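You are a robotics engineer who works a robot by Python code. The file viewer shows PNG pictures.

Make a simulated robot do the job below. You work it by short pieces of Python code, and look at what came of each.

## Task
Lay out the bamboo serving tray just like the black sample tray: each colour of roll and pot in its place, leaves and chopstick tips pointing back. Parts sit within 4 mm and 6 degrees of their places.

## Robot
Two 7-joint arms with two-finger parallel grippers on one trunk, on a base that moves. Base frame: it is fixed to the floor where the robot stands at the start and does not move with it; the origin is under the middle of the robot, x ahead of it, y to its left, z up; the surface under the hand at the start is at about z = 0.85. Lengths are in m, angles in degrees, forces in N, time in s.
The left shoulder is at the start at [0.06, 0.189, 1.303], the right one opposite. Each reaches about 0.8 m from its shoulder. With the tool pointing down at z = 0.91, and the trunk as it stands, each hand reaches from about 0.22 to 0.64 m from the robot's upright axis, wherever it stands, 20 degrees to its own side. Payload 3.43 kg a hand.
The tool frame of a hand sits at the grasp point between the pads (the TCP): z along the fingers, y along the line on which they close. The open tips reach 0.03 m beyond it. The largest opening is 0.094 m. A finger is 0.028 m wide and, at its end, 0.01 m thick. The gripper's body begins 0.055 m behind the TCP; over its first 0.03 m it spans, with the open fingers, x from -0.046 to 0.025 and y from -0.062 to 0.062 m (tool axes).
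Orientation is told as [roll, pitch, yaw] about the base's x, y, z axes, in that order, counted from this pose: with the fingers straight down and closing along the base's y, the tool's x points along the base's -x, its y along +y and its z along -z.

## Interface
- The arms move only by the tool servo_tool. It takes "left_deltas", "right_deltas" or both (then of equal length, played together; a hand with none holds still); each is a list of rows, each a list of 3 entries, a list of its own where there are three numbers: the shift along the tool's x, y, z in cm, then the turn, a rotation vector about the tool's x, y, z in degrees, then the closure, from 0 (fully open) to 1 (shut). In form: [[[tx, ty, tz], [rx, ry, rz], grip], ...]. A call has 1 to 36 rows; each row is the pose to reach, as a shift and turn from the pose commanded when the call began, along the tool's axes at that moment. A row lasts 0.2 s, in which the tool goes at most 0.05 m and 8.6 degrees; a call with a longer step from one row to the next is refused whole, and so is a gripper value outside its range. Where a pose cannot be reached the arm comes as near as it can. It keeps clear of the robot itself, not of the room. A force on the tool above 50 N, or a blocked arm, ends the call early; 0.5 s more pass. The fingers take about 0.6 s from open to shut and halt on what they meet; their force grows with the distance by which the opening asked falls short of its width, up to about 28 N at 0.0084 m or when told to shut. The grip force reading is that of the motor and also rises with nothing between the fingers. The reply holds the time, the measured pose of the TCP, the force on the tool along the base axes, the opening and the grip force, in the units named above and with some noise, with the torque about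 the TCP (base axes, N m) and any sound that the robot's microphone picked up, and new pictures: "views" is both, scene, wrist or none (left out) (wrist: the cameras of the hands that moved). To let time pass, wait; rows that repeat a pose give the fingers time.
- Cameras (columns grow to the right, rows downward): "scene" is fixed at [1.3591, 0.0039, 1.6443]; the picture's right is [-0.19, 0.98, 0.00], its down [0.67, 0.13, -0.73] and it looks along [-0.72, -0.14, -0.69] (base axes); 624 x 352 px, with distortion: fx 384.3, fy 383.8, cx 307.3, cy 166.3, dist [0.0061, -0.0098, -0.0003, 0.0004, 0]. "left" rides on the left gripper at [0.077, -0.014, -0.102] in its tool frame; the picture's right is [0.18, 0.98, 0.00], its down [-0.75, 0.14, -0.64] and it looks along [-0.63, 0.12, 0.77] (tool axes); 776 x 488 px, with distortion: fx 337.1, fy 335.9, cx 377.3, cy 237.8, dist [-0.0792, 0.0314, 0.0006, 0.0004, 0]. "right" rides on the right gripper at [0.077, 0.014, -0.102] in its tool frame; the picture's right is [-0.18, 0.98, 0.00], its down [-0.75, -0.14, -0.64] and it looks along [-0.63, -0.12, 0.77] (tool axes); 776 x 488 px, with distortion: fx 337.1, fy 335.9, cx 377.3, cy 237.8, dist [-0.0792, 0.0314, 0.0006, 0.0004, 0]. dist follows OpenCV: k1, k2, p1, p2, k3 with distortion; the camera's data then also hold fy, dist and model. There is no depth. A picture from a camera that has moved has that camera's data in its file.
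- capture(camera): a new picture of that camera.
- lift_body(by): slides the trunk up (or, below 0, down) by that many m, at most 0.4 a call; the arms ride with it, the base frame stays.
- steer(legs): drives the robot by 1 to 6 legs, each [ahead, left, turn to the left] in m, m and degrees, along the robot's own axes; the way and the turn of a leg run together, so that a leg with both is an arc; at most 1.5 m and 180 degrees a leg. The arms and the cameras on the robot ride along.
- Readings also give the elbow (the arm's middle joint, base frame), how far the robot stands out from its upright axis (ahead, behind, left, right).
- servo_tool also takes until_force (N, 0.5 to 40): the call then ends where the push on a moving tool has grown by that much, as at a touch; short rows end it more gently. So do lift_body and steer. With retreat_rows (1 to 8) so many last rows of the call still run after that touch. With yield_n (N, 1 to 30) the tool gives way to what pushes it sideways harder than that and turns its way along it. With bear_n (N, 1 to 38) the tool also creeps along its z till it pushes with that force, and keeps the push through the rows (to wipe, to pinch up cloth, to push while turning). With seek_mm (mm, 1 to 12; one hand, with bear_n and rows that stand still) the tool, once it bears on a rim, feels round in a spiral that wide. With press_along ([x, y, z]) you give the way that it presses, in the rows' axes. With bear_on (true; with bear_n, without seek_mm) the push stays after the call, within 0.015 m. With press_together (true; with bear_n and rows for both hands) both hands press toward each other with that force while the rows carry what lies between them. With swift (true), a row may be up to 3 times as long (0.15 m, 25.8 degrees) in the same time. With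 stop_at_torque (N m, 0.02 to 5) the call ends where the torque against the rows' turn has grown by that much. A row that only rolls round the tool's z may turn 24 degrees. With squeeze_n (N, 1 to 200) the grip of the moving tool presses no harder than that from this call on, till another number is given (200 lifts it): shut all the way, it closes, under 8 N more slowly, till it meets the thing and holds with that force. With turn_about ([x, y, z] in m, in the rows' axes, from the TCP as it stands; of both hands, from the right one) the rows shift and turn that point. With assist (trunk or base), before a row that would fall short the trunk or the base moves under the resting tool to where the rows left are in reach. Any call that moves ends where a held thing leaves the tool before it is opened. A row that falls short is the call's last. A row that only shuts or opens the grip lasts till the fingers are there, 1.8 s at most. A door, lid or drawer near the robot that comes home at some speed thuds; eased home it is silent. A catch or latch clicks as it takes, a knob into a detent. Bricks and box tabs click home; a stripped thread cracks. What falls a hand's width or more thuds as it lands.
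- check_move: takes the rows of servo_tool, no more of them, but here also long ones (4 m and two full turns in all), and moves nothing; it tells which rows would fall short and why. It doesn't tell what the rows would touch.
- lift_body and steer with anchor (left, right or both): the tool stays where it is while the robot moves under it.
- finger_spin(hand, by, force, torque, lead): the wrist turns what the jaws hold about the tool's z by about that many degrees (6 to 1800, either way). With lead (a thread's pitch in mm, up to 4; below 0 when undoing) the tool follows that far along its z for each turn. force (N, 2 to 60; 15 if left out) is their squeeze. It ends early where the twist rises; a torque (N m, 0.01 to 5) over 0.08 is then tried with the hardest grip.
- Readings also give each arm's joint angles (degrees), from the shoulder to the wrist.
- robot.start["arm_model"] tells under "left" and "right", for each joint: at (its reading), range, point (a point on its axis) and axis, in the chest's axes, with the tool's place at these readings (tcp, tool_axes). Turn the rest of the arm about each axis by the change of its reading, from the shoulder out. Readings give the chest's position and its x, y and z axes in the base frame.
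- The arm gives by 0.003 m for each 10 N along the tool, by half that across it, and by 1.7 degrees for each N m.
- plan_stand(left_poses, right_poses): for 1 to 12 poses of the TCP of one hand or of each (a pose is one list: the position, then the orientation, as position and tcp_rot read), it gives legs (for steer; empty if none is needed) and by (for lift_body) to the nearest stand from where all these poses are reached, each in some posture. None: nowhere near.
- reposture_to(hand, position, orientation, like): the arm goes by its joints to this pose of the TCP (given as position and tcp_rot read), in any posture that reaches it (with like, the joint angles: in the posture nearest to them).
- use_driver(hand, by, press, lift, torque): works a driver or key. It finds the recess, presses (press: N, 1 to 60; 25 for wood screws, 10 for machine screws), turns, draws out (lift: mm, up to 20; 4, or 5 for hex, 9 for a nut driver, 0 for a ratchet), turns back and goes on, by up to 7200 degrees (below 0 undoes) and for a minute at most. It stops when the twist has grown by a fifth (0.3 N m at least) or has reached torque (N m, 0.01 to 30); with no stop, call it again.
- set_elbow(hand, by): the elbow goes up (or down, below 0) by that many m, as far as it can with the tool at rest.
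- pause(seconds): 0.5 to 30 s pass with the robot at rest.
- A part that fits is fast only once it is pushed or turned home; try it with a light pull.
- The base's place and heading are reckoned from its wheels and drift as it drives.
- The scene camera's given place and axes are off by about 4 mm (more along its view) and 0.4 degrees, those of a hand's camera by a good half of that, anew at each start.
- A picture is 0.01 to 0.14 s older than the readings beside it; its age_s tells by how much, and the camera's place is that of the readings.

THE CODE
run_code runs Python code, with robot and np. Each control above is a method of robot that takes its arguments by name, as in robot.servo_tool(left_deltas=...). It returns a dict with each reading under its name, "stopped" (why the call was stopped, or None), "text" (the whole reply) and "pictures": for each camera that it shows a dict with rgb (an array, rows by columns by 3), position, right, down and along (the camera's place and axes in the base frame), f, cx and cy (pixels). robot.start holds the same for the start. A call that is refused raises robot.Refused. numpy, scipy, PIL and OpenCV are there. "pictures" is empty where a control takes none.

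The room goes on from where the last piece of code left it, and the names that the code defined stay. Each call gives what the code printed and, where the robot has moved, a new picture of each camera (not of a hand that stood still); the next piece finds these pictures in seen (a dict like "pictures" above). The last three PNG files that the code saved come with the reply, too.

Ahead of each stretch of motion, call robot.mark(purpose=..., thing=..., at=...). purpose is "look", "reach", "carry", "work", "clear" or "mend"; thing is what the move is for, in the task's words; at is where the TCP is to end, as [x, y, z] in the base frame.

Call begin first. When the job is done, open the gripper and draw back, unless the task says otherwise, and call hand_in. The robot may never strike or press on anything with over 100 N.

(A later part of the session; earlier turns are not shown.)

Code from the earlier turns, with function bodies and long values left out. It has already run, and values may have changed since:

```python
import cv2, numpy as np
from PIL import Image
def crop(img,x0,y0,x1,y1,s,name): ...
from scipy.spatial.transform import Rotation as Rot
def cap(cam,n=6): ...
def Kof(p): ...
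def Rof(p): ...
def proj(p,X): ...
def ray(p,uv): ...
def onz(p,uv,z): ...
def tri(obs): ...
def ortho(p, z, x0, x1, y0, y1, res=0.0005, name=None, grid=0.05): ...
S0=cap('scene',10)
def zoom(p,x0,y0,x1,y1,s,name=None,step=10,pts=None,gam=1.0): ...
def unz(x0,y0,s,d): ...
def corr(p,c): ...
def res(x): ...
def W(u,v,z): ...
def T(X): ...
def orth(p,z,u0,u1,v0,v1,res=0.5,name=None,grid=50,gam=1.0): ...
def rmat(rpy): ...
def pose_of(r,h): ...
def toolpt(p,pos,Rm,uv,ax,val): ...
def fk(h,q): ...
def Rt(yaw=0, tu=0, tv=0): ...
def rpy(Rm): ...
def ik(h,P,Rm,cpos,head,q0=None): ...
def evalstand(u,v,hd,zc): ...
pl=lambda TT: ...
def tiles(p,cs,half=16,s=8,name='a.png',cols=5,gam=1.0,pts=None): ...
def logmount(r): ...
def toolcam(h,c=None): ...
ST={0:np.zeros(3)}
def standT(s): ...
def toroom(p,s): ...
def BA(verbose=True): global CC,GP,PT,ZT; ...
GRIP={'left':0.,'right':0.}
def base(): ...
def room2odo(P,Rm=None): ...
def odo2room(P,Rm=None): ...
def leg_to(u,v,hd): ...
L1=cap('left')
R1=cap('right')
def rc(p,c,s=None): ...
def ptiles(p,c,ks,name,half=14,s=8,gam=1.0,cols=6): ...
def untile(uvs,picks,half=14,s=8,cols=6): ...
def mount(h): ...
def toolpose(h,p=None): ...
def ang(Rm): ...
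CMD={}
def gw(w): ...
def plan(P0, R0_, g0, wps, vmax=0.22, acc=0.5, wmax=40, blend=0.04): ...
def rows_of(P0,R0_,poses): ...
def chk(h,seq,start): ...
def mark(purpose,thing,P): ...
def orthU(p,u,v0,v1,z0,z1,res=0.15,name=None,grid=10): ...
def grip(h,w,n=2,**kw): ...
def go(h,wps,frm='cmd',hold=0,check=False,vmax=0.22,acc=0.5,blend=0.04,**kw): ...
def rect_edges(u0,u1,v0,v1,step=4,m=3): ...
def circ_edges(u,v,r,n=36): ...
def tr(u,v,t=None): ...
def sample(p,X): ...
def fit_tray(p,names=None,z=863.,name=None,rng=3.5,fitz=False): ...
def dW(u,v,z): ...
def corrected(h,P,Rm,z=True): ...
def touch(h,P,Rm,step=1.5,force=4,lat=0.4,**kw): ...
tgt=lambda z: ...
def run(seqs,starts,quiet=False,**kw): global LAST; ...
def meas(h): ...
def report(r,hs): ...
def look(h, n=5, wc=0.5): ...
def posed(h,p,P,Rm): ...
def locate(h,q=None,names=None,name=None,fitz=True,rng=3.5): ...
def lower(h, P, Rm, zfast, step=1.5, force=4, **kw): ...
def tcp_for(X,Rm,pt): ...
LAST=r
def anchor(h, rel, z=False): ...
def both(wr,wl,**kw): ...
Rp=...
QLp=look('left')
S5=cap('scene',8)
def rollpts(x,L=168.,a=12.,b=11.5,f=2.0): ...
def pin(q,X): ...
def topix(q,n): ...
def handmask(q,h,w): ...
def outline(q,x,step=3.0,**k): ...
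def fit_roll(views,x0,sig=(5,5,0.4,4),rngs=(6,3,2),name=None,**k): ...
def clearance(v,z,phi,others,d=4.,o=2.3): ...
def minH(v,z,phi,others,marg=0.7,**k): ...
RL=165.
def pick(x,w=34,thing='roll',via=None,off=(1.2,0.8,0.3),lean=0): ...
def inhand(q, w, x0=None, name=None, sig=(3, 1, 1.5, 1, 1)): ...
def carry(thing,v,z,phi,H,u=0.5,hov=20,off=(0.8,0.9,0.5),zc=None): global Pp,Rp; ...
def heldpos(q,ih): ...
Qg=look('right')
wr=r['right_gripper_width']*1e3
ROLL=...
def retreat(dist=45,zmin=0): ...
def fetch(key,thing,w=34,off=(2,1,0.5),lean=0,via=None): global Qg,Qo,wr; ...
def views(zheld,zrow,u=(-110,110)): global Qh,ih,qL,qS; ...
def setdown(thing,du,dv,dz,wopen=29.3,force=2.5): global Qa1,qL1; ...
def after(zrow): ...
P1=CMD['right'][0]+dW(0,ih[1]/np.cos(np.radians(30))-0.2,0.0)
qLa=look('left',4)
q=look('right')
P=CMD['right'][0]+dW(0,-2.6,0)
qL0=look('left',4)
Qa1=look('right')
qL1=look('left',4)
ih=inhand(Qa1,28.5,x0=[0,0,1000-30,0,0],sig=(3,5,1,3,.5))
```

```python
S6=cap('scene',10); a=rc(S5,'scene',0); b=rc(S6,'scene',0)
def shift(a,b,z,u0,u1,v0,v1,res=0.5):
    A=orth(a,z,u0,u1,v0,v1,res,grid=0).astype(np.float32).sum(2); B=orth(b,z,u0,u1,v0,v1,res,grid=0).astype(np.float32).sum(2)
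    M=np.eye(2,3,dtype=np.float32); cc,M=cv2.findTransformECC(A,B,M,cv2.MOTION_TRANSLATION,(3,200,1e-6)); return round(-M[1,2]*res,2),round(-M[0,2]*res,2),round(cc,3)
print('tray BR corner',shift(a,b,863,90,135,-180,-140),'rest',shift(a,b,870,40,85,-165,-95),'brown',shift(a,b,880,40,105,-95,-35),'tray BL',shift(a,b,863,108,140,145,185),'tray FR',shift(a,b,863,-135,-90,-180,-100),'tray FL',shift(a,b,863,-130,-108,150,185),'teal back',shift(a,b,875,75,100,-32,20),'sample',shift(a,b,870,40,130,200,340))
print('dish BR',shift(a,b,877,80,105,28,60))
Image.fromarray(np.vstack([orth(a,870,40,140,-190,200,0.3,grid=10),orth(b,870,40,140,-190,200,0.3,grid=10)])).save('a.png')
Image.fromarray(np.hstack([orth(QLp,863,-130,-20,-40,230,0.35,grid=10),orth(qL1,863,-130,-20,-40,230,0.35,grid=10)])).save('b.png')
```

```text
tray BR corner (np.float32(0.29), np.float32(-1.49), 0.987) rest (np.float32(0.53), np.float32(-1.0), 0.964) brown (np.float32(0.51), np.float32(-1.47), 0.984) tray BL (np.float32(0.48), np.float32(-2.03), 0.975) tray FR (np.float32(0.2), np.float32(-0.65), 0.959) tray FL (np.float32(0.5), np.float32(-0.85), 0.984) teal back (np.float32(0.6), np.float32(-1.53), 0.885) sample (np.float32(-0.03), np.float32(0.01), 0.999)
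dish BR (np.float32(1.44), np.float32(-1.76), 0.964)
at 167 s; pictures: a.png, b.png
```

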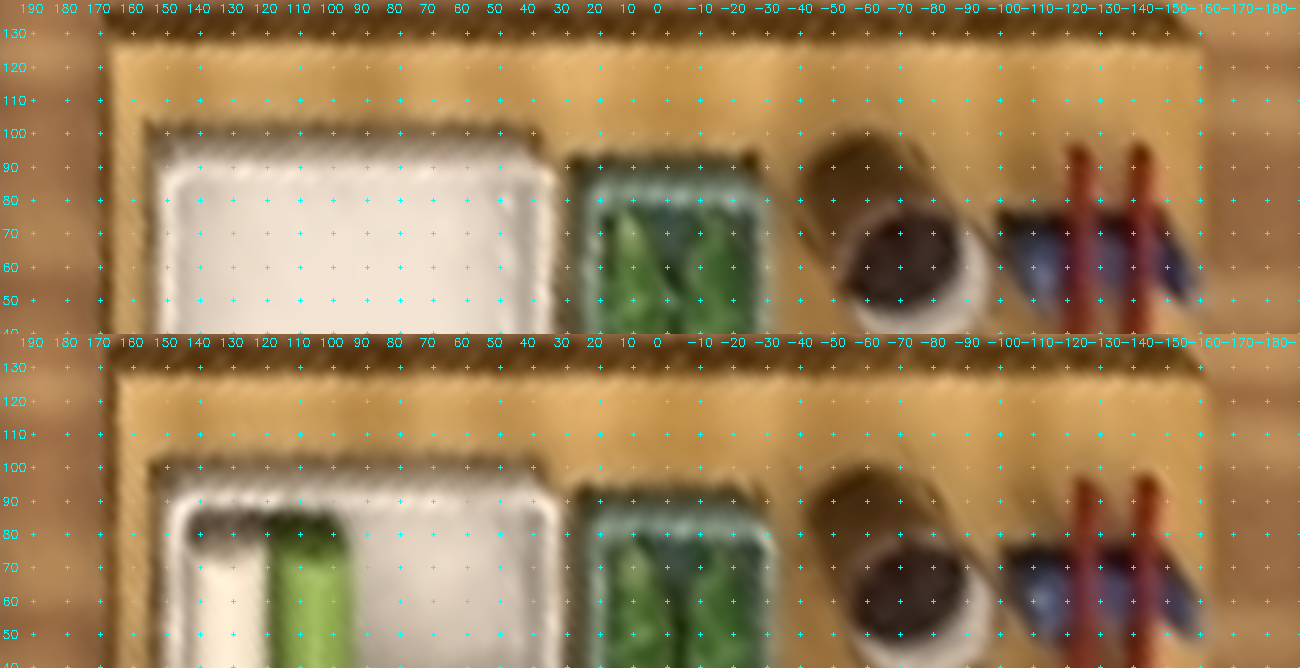

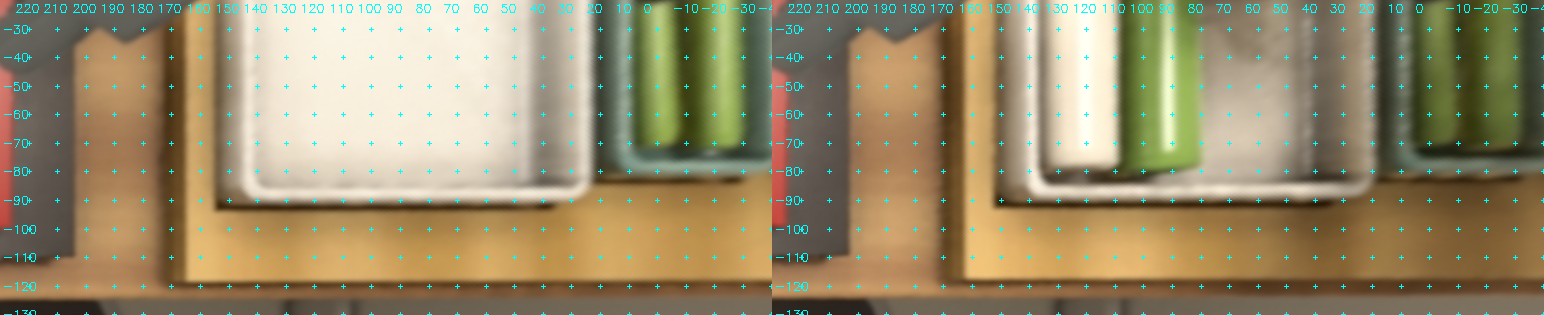

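```python
zoom(L1,0,250,120,340,8,'a.png',gam=0.7); zoom(R1,170,0,360,110,6,'b.png',gam=0.7); zoom(S0,60,135,130,185,12,'c.png')
```

```text
at 167 s; pictures: a.png, b.png, c.png
```

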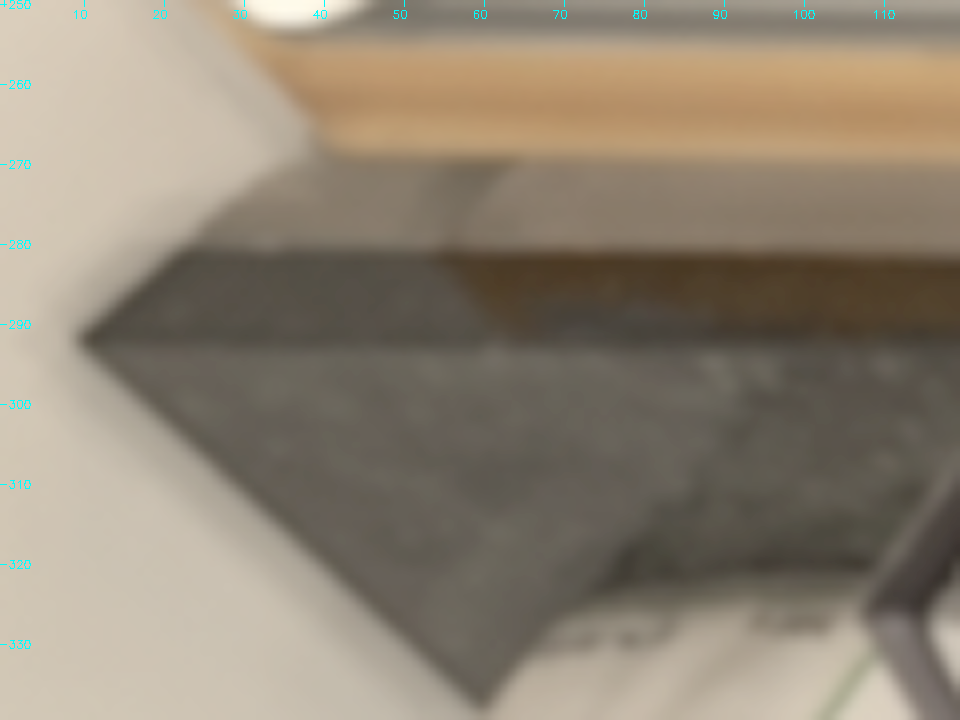

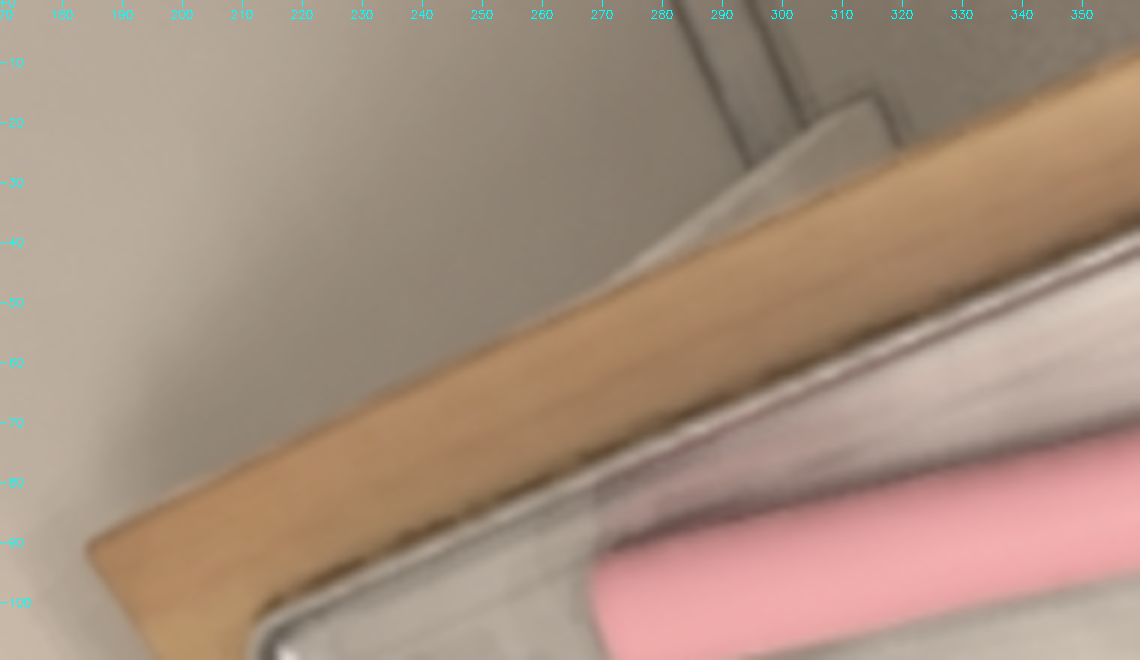

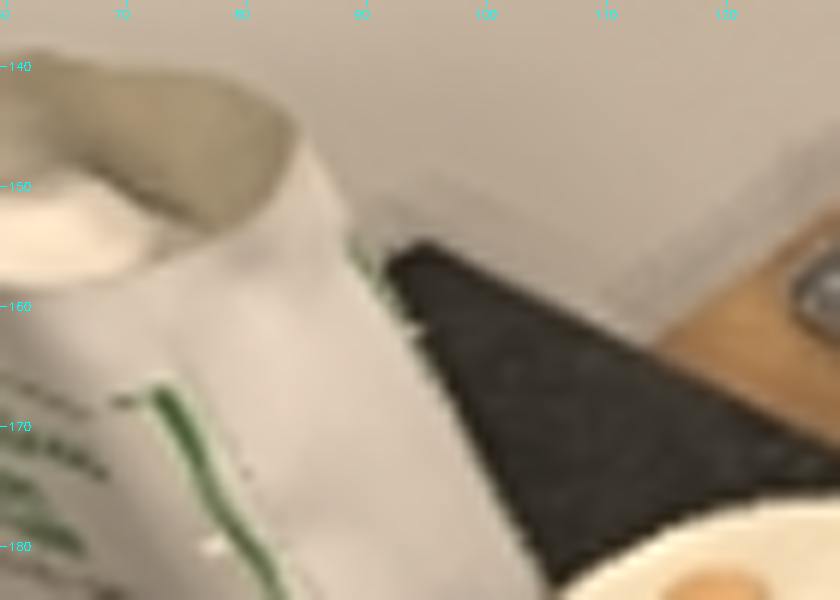

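```python
X,e=tri([(rc(L1,'left',1),(9.3,292)),(rc(S0,'scene',0),(95,154.4))]); print(T(X).round(1),e)
print(T(onz(rc(R1,'right',1),[(294.5,0),(304,20)],0.0)).round(),T(onz(rc(R1,'right',1),[(283,0),(294.5,26)],0.08)).round())
cp=odo2room(np.array(LAST['chest position'])); hd=base()[1]-np.radians(ST[2][2])
for k in('wc','wb','wd','p1'):
    x=ROLL[k]; q,e=ik('right',W(x[0],x[1],890),Rt(x[3]),cp,hd); pts=fk('right',q)[2]@Rot.from_euler('z',hd).as_matrix().T+cp
    print(k,q.round(),round(e,1),T(pts)[2:].round().tolist())
crop(seen['scene']['rgb'] if 'scene' in seen else S6['rgb'],290,20,400,170,6,'a.png')
```

```text
[ 369.6 -564.   898.4] [array([-0.1,  0. ]), array([0., 0.])]
[[-167. -554.    0.]
 [-107. -552.    0.]] [[-179. -569.   80.]
 [-106. -570.   80.]]
wc [ 62.  68.  19.  80.  -0.  13. -52.] 0.0 [[-139.0, -290.0, 1377.0], [-41.0, -417.0, 1351.0], [-9.0, -460.0, 1274.0], [17.0, -493.0, 1095.0], [17.0, -493.0, 1025.0]]
wb [ 46.  79.   9.  65.   0.  27. -38.] 0.0 [[-104.0, -266.0, 1349.0], [25.0, -360.0, 1321.0], [82.0, -402.0, 1259.0], [148.0, -451.0, 1095.0], [149.0, -451.0, 1025.0]]
wd [ 45. 108. -12.  30.   0.  55. -35.] 0.8 [[-105.0, -261.0, 1270.0], [21.0, -351.0, 1221.0], [95.0, -404.0, 1200.0], [218.0, -491.0, 1095.0], [218.0, -491.0, 1025.0]]
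p1 [ 46.  68.  19.  80.   0.  13. -34.] 0.0 [[-110.0, -260.0, 1377.0], [20.0, -354.0, 1351.0], [63.0, -384.0, 1274.0], [96.0, -408.0, 1095.0], [96.0, -408.0, 1025.0]]
at 167 s; pictures: a.png
```

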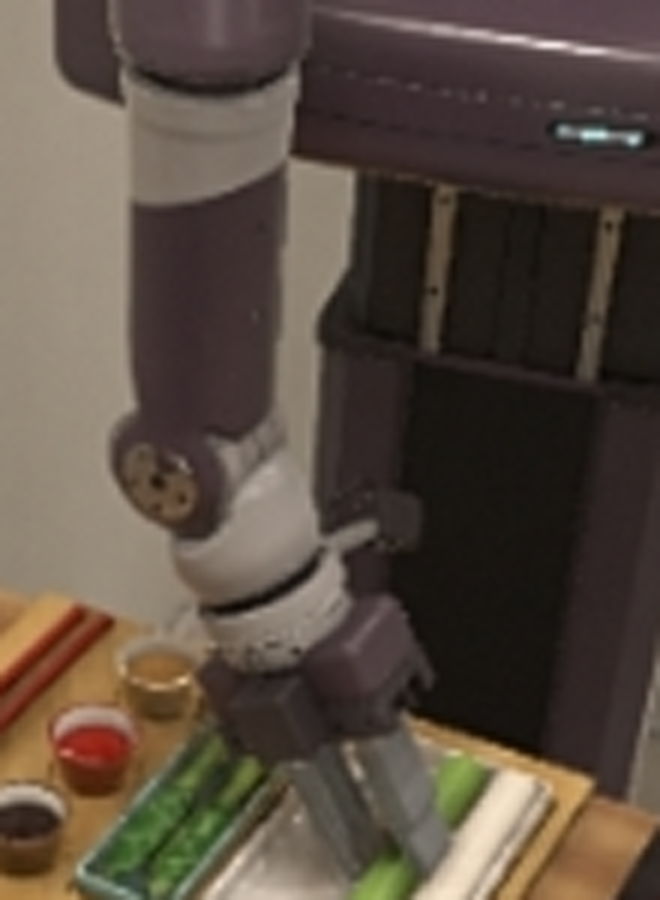

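```python
DC=92.9
P,Rm=CMD['right']; a=P+dW(0,-0.9,3.5)
mark('clear','green roll',a-Rm[:,2]*0.045)
r=run({'right':[(P+dW(0,-0.4,1.7),Rm,GRIP['right']),(a,Rm,GRIP['right'])]+plan(a,Rm,GRIP['right'],[(a-Rm[:,2]*0.045,Rm,GRIP['right'],0.12),(W(-8,-488,960),Rt(-0.5,tu=-4),gw(36))],blend=0.022)},{'right':CMD['right']})
Qw=look('right'); mW=handmask(Qw,'right',36)
x,i,_=fit_roll([(Qw,mW)],ROLL['wc'],sig=(5,5,.05,4),name='b.png',L=RL); print(x.round(1),i,T(Qw['tool'][0]).round(1))
orth(Qw,864,-100,320,-545,-380,0.4,'a.png',grid=20)
qL=look('left',4); qS=rc(cap('scene',8),'scene',0)
Image.fromarray(np.hstack([orth(qL,875,-110,40,20,175,0.25,grid=10),orthU(qS,83,20,175,830,980,res=0.25)])).save('c.png')
```

```text
right cmd [  -8. -488.  960.] err [3.5 2.3 1. ] ang [-0.2  0.  -4. ] F [-0.1, 0.1, 0.3] M [-0.01, 0.06, 0.01] w 35.1 gf 0.0 q [ 63.  45.  33.  89. -14.  10. -39.]
  stopped:  t 173.1 chest z 1.3134 []
[  15.3 -492.3  864.    -0.5] {'n': 196, 'mad': 0.18, 'grow': np.float64(0.36)} [  -6.3 -486.8  960.5]
at 173 s; pictures: scene, right, b.png, a.png, c.png
```

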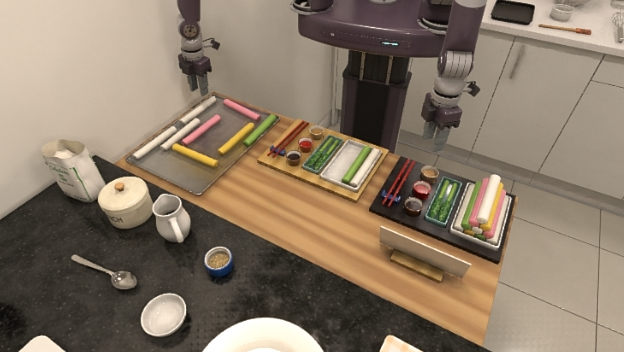

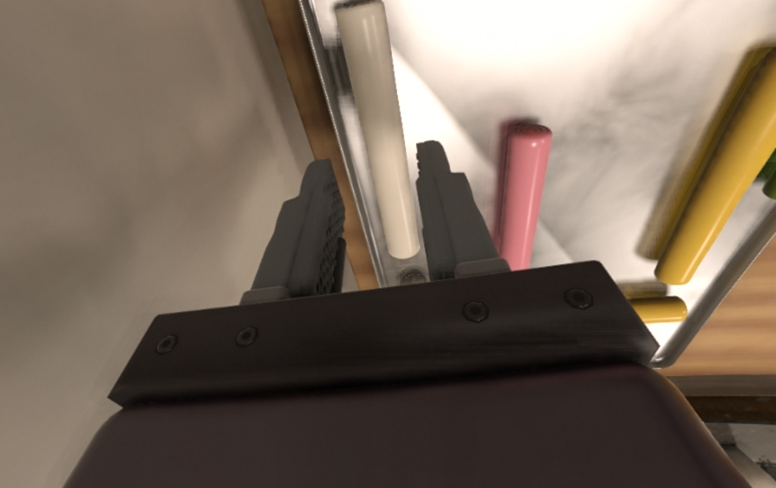

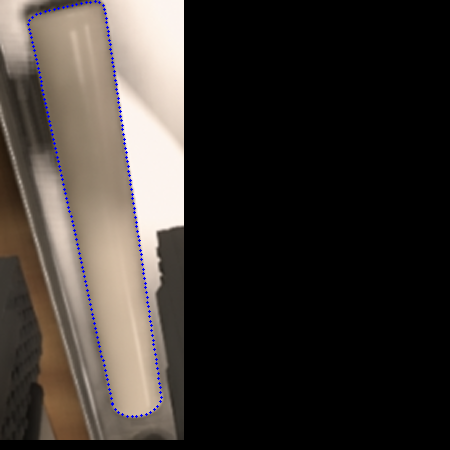

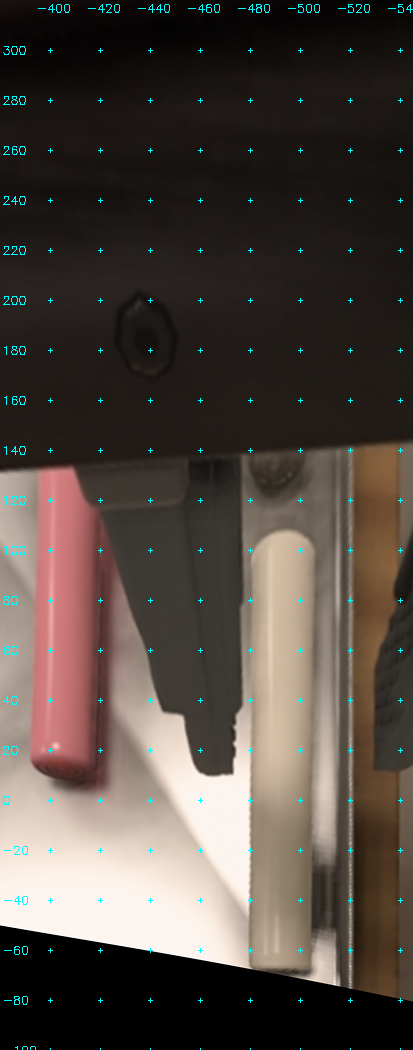

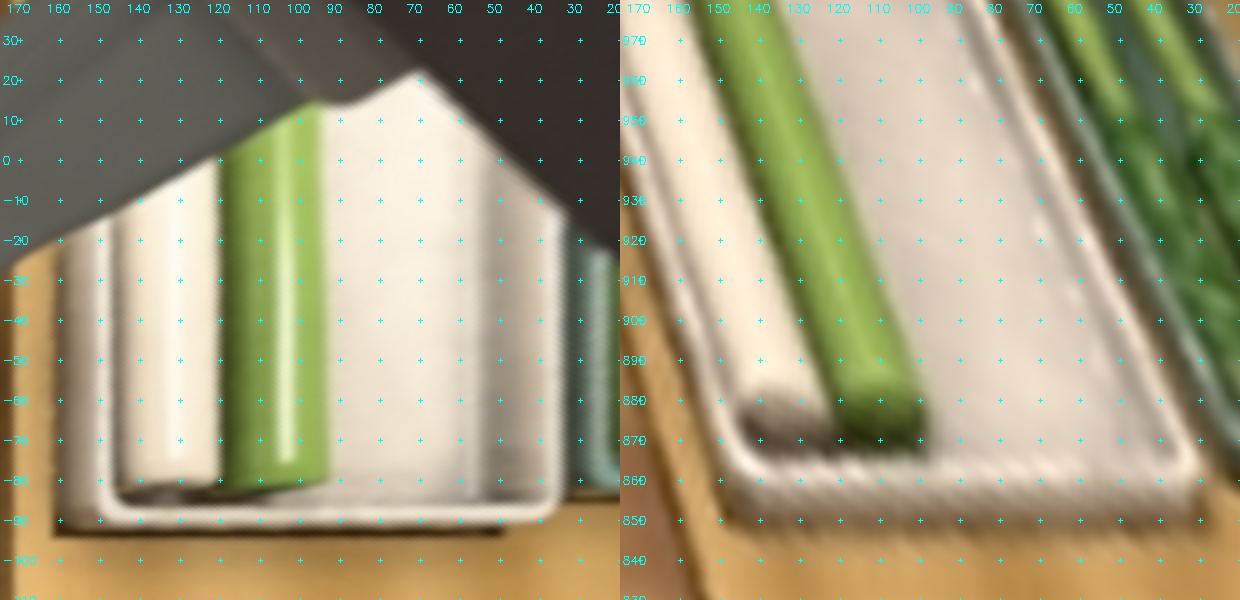

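```python
def grab(x,thing,w=32,off=(2,1,0.5),lean=0,via=None):
    global Qg,wr,Qo
    Pg,Rg=pick(x,w=w,thing=thing,via=via,off=off,lean=lean)
    Qo=look('right'); ih=inhand(Qo,w,sig=(3,5,1,3,.5))
    if LAST['stopped'] or abs(ih[1])>3 or abs(LAST['right_ft_force'][2])>3: print('not closing'); return False
    r=grip('right',None,n=1,squeeze_n=10); Qg=look('right'); wr=r['right_gripper_width']*1e3
    return 20<wr<27
if grab([15.3,-492.3,864,-0.5],'white roll',off=(1.7,1.2,0.5),lean=-4):
    r=carry('white roll',54.3,874.5,0,7.5,u=1.3,off=(1.5,1.2,0.3),hov=18)
    views(900,875)
```

```text
right cmd [  13.6 -491.7  889.5] err [ 2.8  1.4 -0.1] ang [-0.6  0.1 -4.3] F [0.4, 0.5, 2.8] M [-0.07, 0.06, -0.03] w 32.3 gf 0.0 q [ 61.  60.  33.  75. -17.   9. -33.]
  stopped:  t 174.6 chest z 1.3136 []
in hand [ -0.01   1.3  -26.3    1.29   0.  ] {'n': 149, 'mad': 0.28, 'grow': np.float64(0.02)}
right cmd [  13.6 -491.7  889.5] err [ 1.8  1.3 -2.4] ang [-0.7 -0.1 -4. ] F [0.8, 0.5, -0.1] M [-0.03, 0.01, 0.01] w 24.6 gf 8.3 q [ 61.  60.  32.  75. -16.   9. -35.]
  stopped:  t 175.7 chest z 1.3134 ['left_mean force: [0.0, 0.2, 0.24]', 'right_mean force: [-0.15, -0.11, 1.43]']
right cmd [ -0.2  53.1 926. ] err [ 0.9  1.2 -0.2] ang [-0.1  0.  -0.2] F [0.3, 0.0, -0.5] M [0.0, 0.0, 0.01] w 24.8 gf 8.5 q [-36.  30.  73.  64.  -0.  13.  46.]
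  stopped:  t 180.3 chest z 1.3185 []
in hand [ -0.04   0.32 -26.34   1.75  -0.02] {'n': 94, 'mad': 0.41, 'grow': np.float64(0.05)}
held roll at [  0.2  54.  899.5] yaw 1.71 rise 0.00
at 180 s; pictures: scene, right, a.png, b.png, c.png
```

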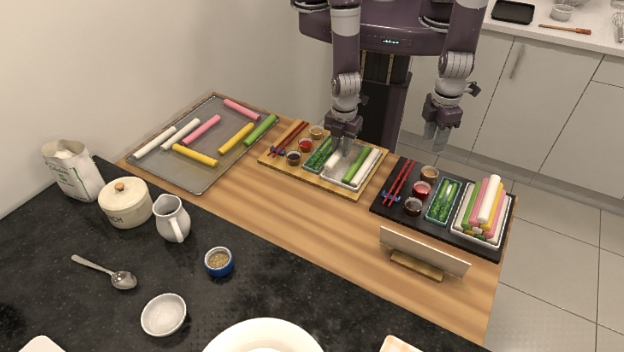

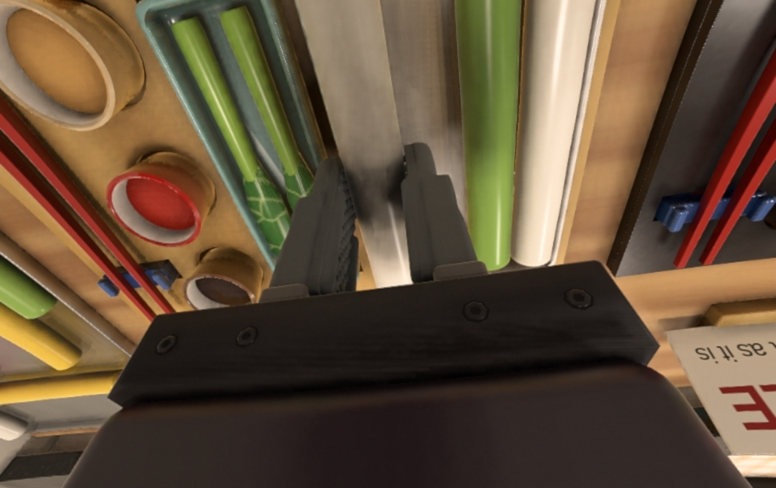

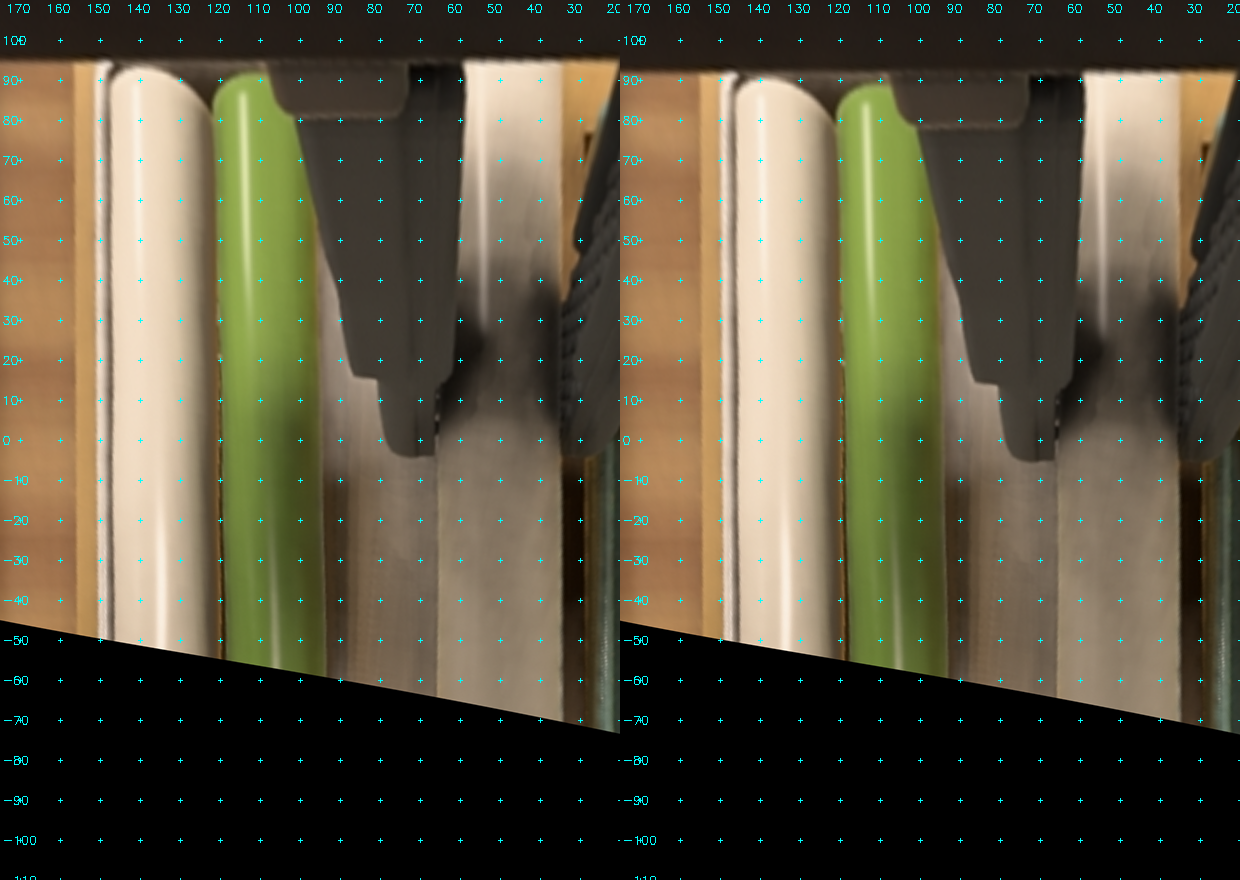

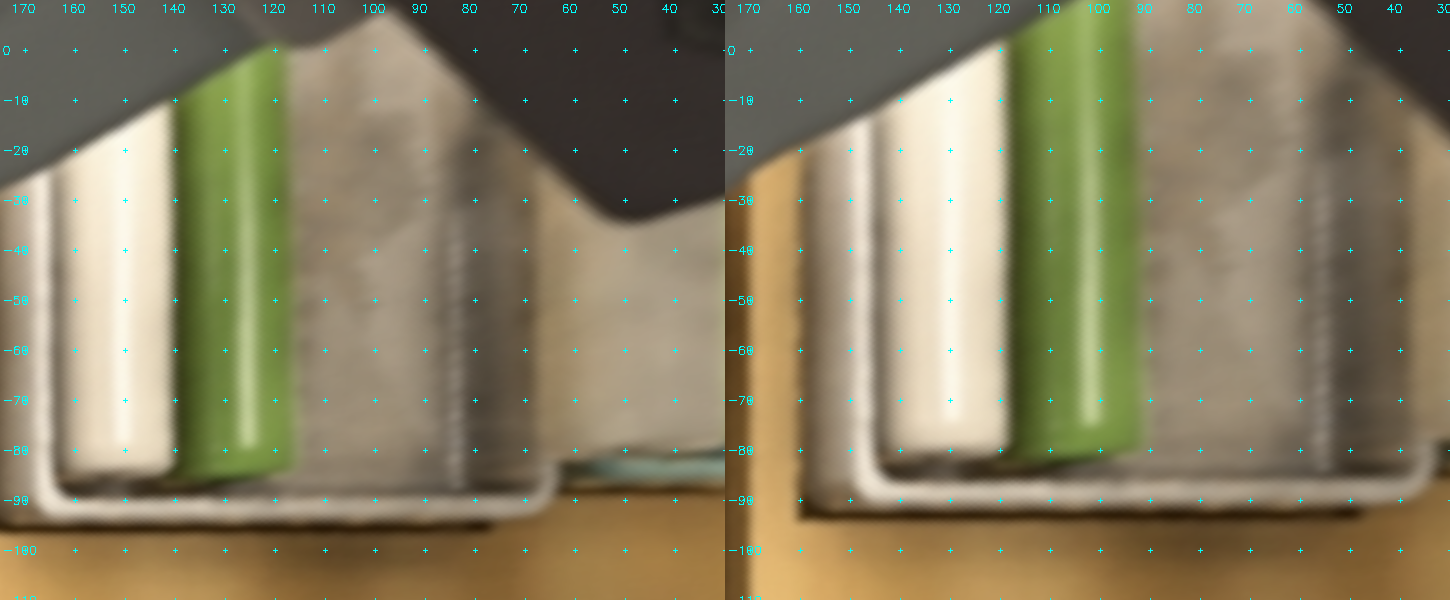

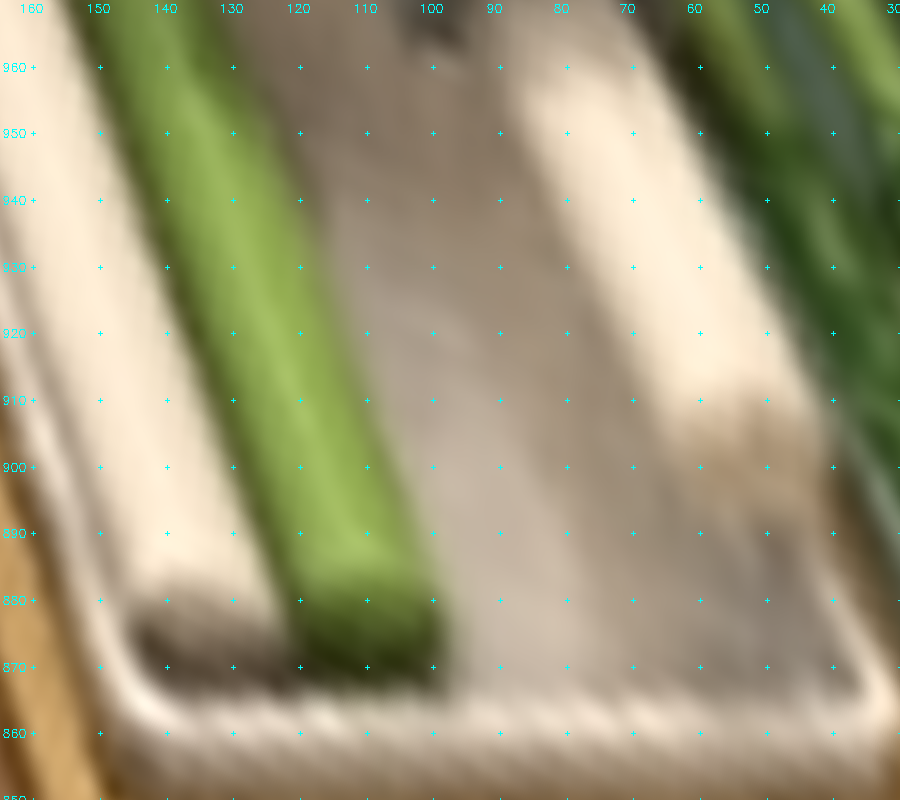

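```python
setdown('white roll',0.8,0.0,-18.6,wopen=30); after(875)
```

```text
right cmd [  0.6  53.1 907.4] err [ 1.   0.7 -0.7] ang [-0.   0.1 -0.2] F [-0.3, -0.6, -1.2] M [0.01, -0.01, 0.0] w 24.8 gf 8.0 q [-35.  34.  72.  60.  -0.  12.  46.]
  stopped:  t 181.8 chest z 1.3185 []
right cmd [  0.6  53.1 907.4] err [ 1.1  0.8 -0.9] ang [-0.   0.1 -0.2] F [0.1, 0.5, -0.4] M [0.01, 0.0, 0.01] w 29.5 gf 0.0 q [-35.  35.  72.  60.  -0.  13.  46.]
  stopped:  t 182.6 chest z 1.3186 ['left_mean force: [0.05, 0.18, -0.14]', 'right_mean force: [0.0, -0.13, 0.13]']
at 183 s; pictures: scene, right, a.png, c.png
```

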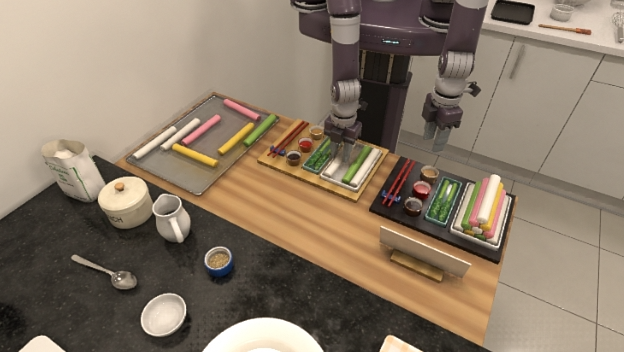

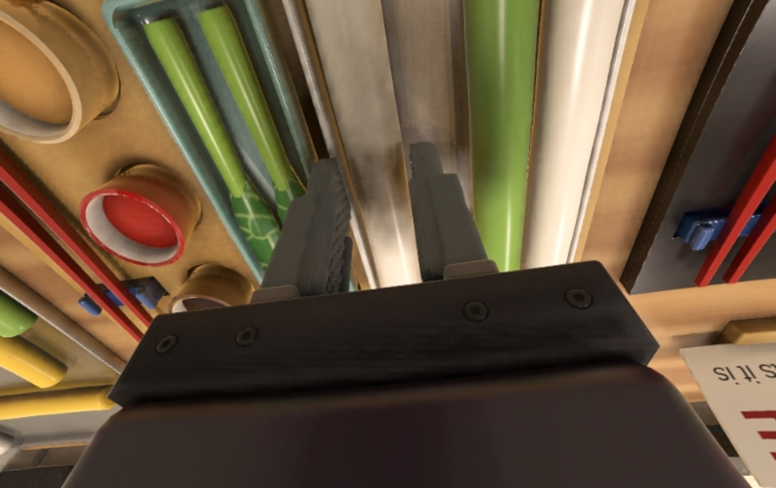

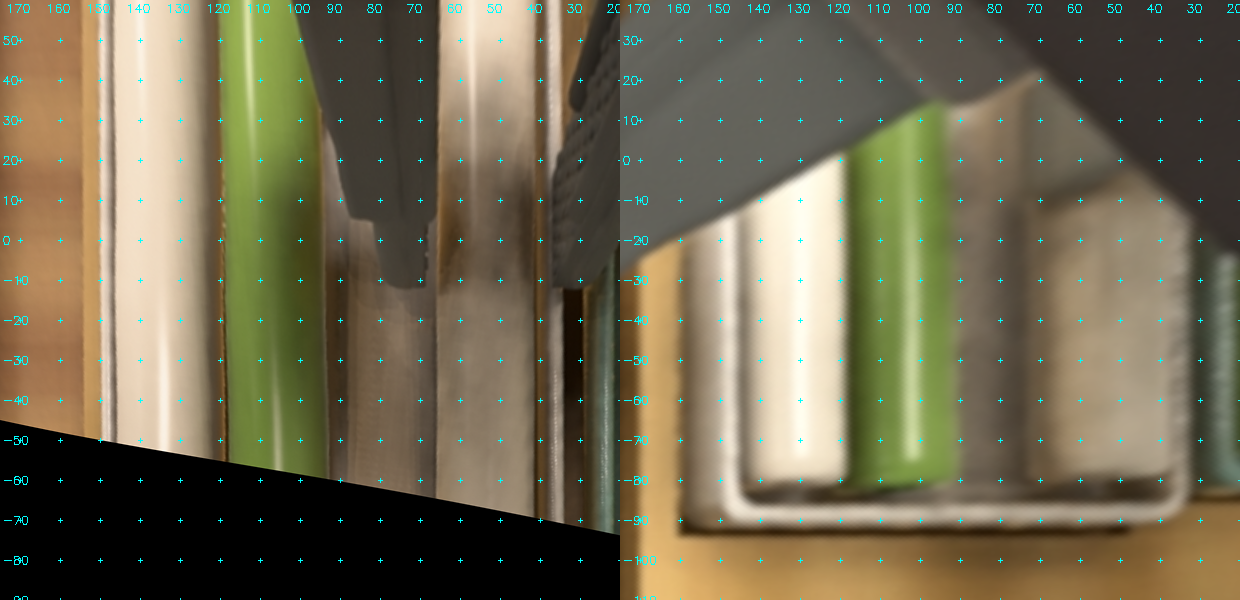

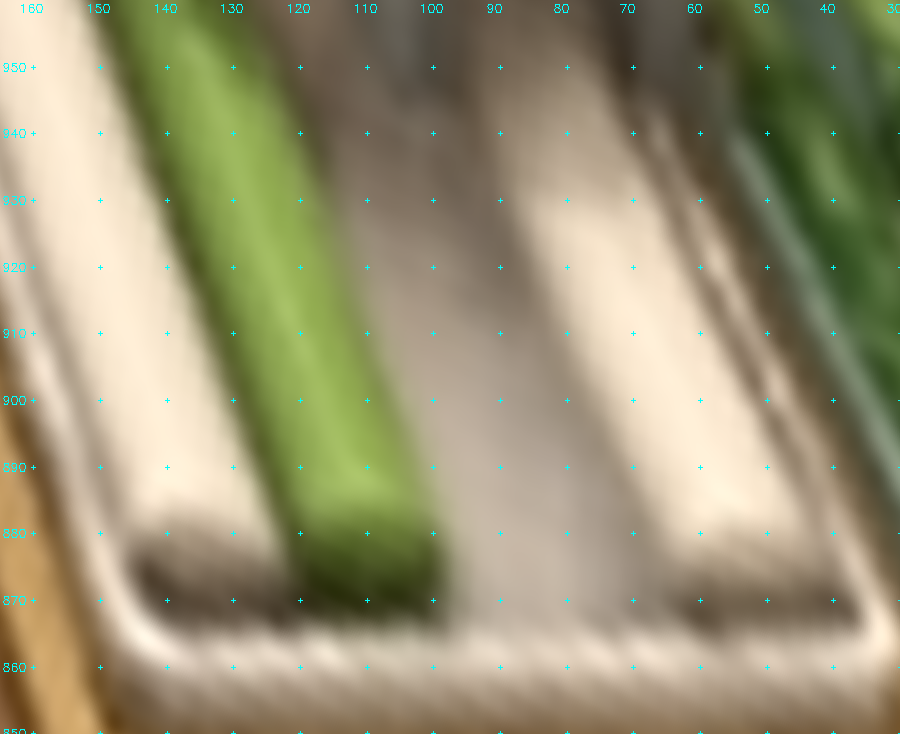

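```python
import inspect
s=cap('scene',8); Image.fromarray(cv2.resize(s['rgb'],None,fx=2,fy=2,interpolation=cv2.INTER_CUBIC)).save('a.png')
ql=look('left'); Image.fromarray(ql['rgb']).save('b.png')
qr=look('right'); Image.fromarray(qr['rgb']).save('c.png')
```

```text
at 183 s; pictures: a.png, b.png, c.png
```

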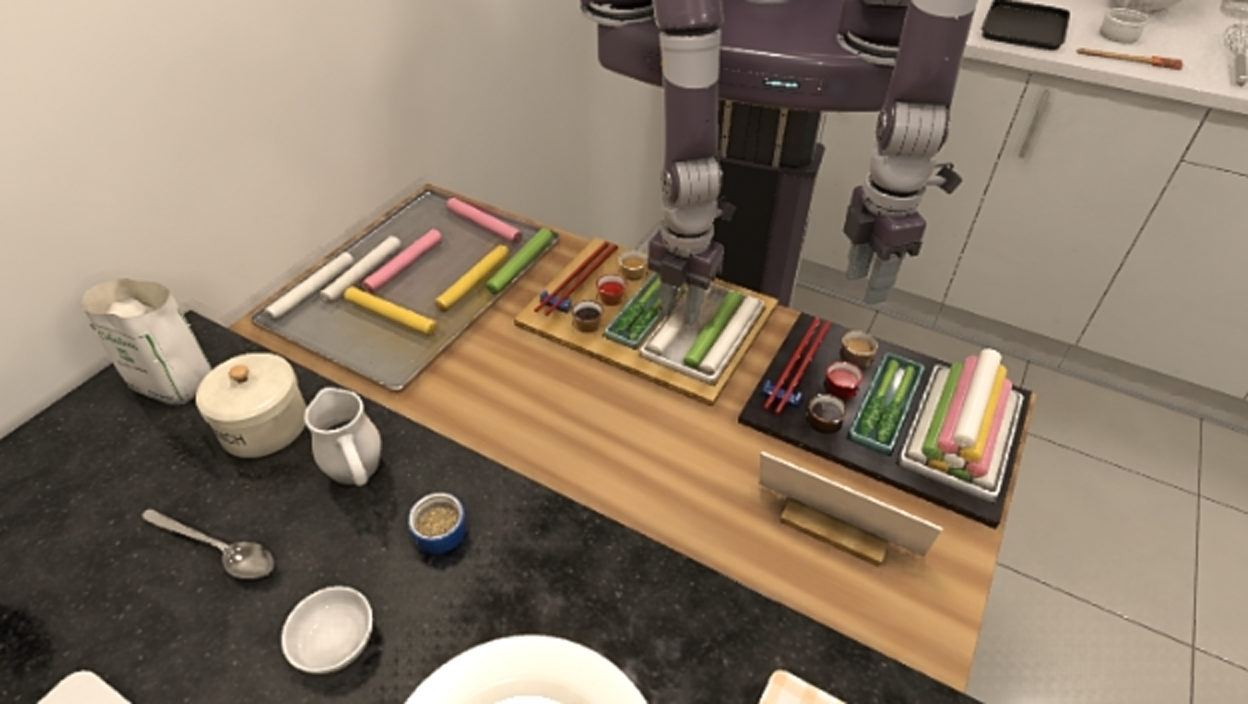

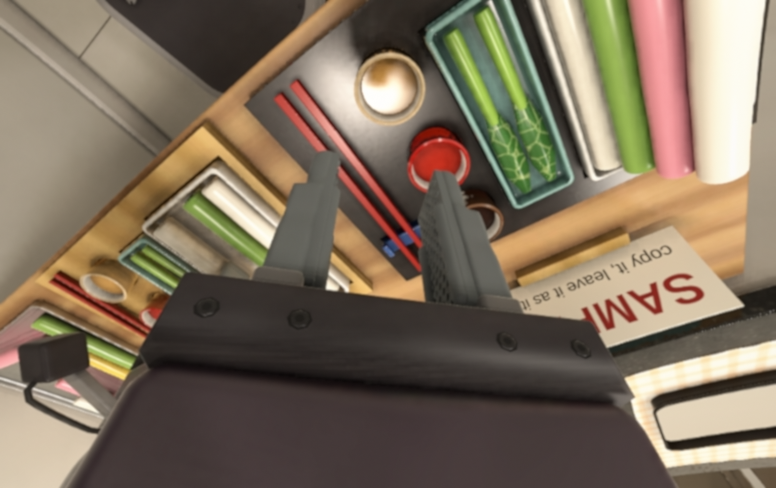

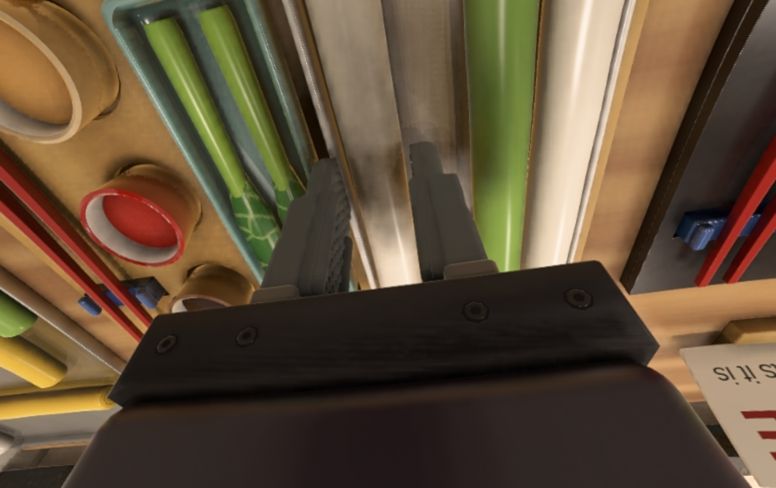

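```python
qS=rc(s,'scene',0)
im=s['rgb'][165:260,440:525]; Image.fromarray(cv2.resize(im,None,fx=9,fy=9,interpolation=cv2.INTER_CUBIC)).save('a.png')
orth(qS,875,-170,330,-560,-200,0.5,name='b.png')
```

```text
at 183 s; pictures: a.png, b.png
```

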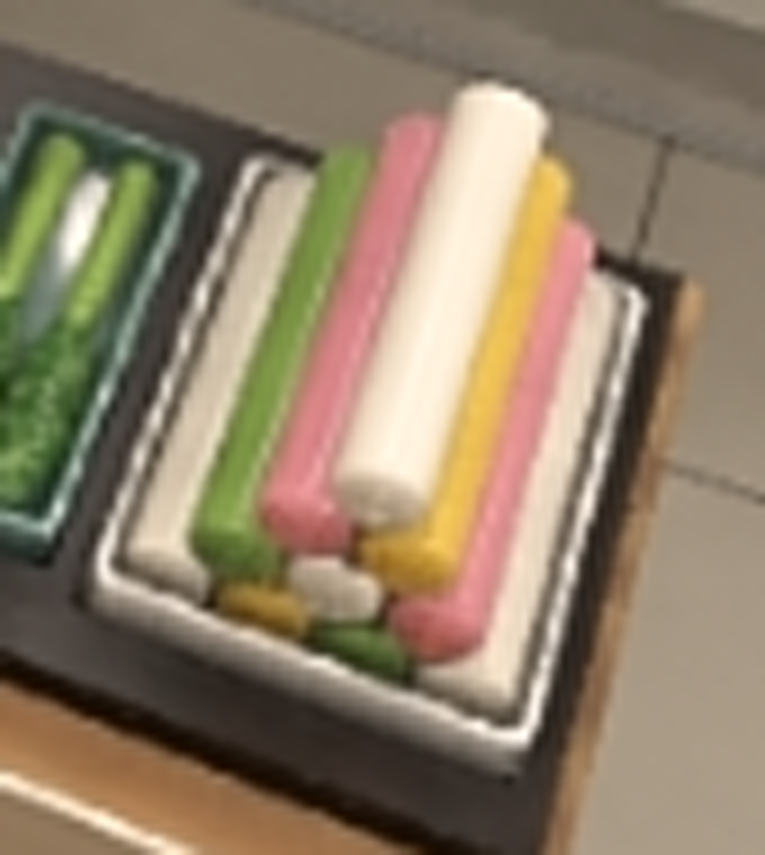

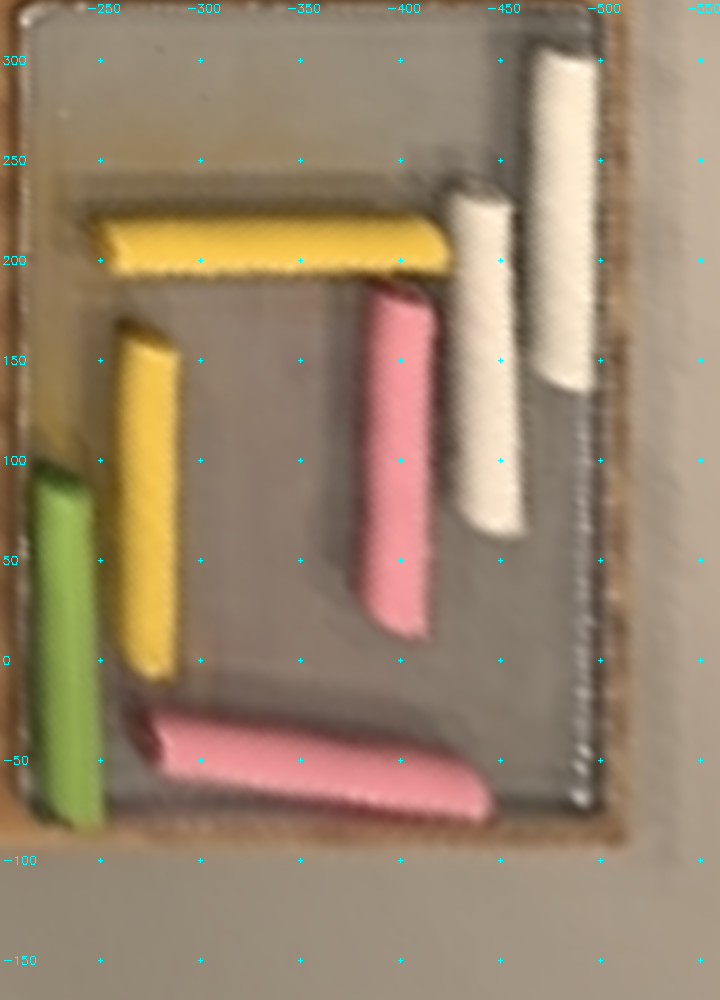

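```python
x=ROLL['y2']; Rg=Rt(x[3]); Pg=tcp_for(W(x[0]-2,x[1]-1,863.3),Rg,(0,0,26.3)); up=-Rg[:,2]*1e-3
go('right',retreat()+[(Pg+up*42,Rg,gw(34)),(Pg+up*10,Rg,gw(34),0.1),(Pg,Rg,gw(34),0.04)],blend=0.022,check=True)
# fit of the roll from the still scene picture for a cross-check
xs,i,_=fit_roll([(qS,np.zeros(qS['rgb'].shape[:2],np.uint8))],[202,-341,864,-90],sig=(5,5,.05,4),L=RL,rngs=(3,2)); print(xs.round(1),i)
for k in ['y1','g1','p1','p2','wb','wd']:
    xs,i,_=fit_roll([(qS,np.zeros(qS['rgb'].shape[:2],np.uint8))],ROLL[k],sig=(5,5,.05,4),L=RL,rngs=(3,2)); print(k,ROLL[k],xs.round(1),i)
```

```text
18 rows
every row is in reach
[ 199.  -344.7  864.   -89.7] {'n': 49, 'mad': 0.08, 'grow': np.float64(-0.42)}
y1 (74, -280.4, 864, 0.7) [  68.6 -283.4  864.     0. ] {'n': 46, 'mad': 0.13, 'grow': np.float64(-0.56)}
g1 (-0.3, -241.1, 864, 2.5) [  -1.4 -242.5  864.     2.5] {'n': 44, 'mad': 0.04, 'grow': np.float64(-0.26)}
p1 (96, -408.2, 864, -1.8) [  95.9 -409.8  864.    -1.8] {'n': 47, 'mad': 0.04, 'grow': np.float64(-0.22)}
p2 (-62.3, -363.3, 864, -98.4) [ -64.3 -363.9  864.   -98.4] {'n': 40, 'mad': 0.02, 'grow': np.float64(-0.25)}
wb (148.5, -451, 864, 1.5) [ 147.5 -448.3  864.     2.5] {'n': 46, 'mad': 0.23, 'grow': np.float64(0.5)}
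wd (219, -491.7, 864, 0) [ 213.  -494.   864.    -0.4] {'n': 51, 'mad': 0.16, 'grow': np.float64(-0.61)}
at 183 s; pictures: scene
```

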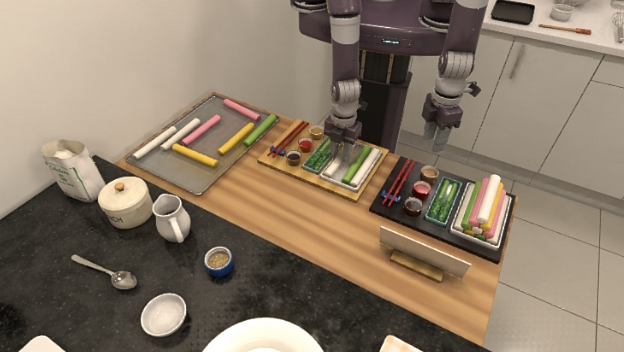

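```python
ok=fetch('y2','yellow roll',w=36); print(ok,wr)
Image.fromarray(np.hstack([Qo['rgb'],Qg['rgb']])).save('a.png')
if ok: ih=inhand(Qg,wr,name='b.png')
```

```text
right cmd [ 200.  -342.   889.6] err [ 1.   0.8 -0.7] ang [-89.8   0.1  -0. ] F [-0.3, 0.2, -0.8] M [-0.02, -0.01, -0.01] w 38.4 gf 0.1 q [31. 63. 46. 38.  0. 33. 69.]
  stopped:  t 188.0 chest z 1.3133 []
in hand [ -0.     1.04 -26.3    0.32  -0.  ] {'n': 188, 'mad': 0.16, 'grow': np.float64(0.01)}
right cmd [ 200.  -342.   889.6] err [0.5 0.9 0.5] ang [-89.7   0.4   0. ] F [-0.4, 0.7, 0.3] M [-0.04, 0.03, -0.02] w 24.7 gf 8.3 q [31. 63. 46. 38.  0. 34. 69.]
  stopped:  t 189.3 chest z 1.3133 ['left_mean force: [0.05, 0.08, 0.01]', 'right_mean force: [-0.22, 0.35, 0.3]']
True 24.7
in hand [  0.    -0.17 -26.24   0.31   0.04] {'n': 133, 'mad': 0.18, 'grow': np.float64(0.03)}
at 189 s; pictures: scene, right, a.png, b.png
```

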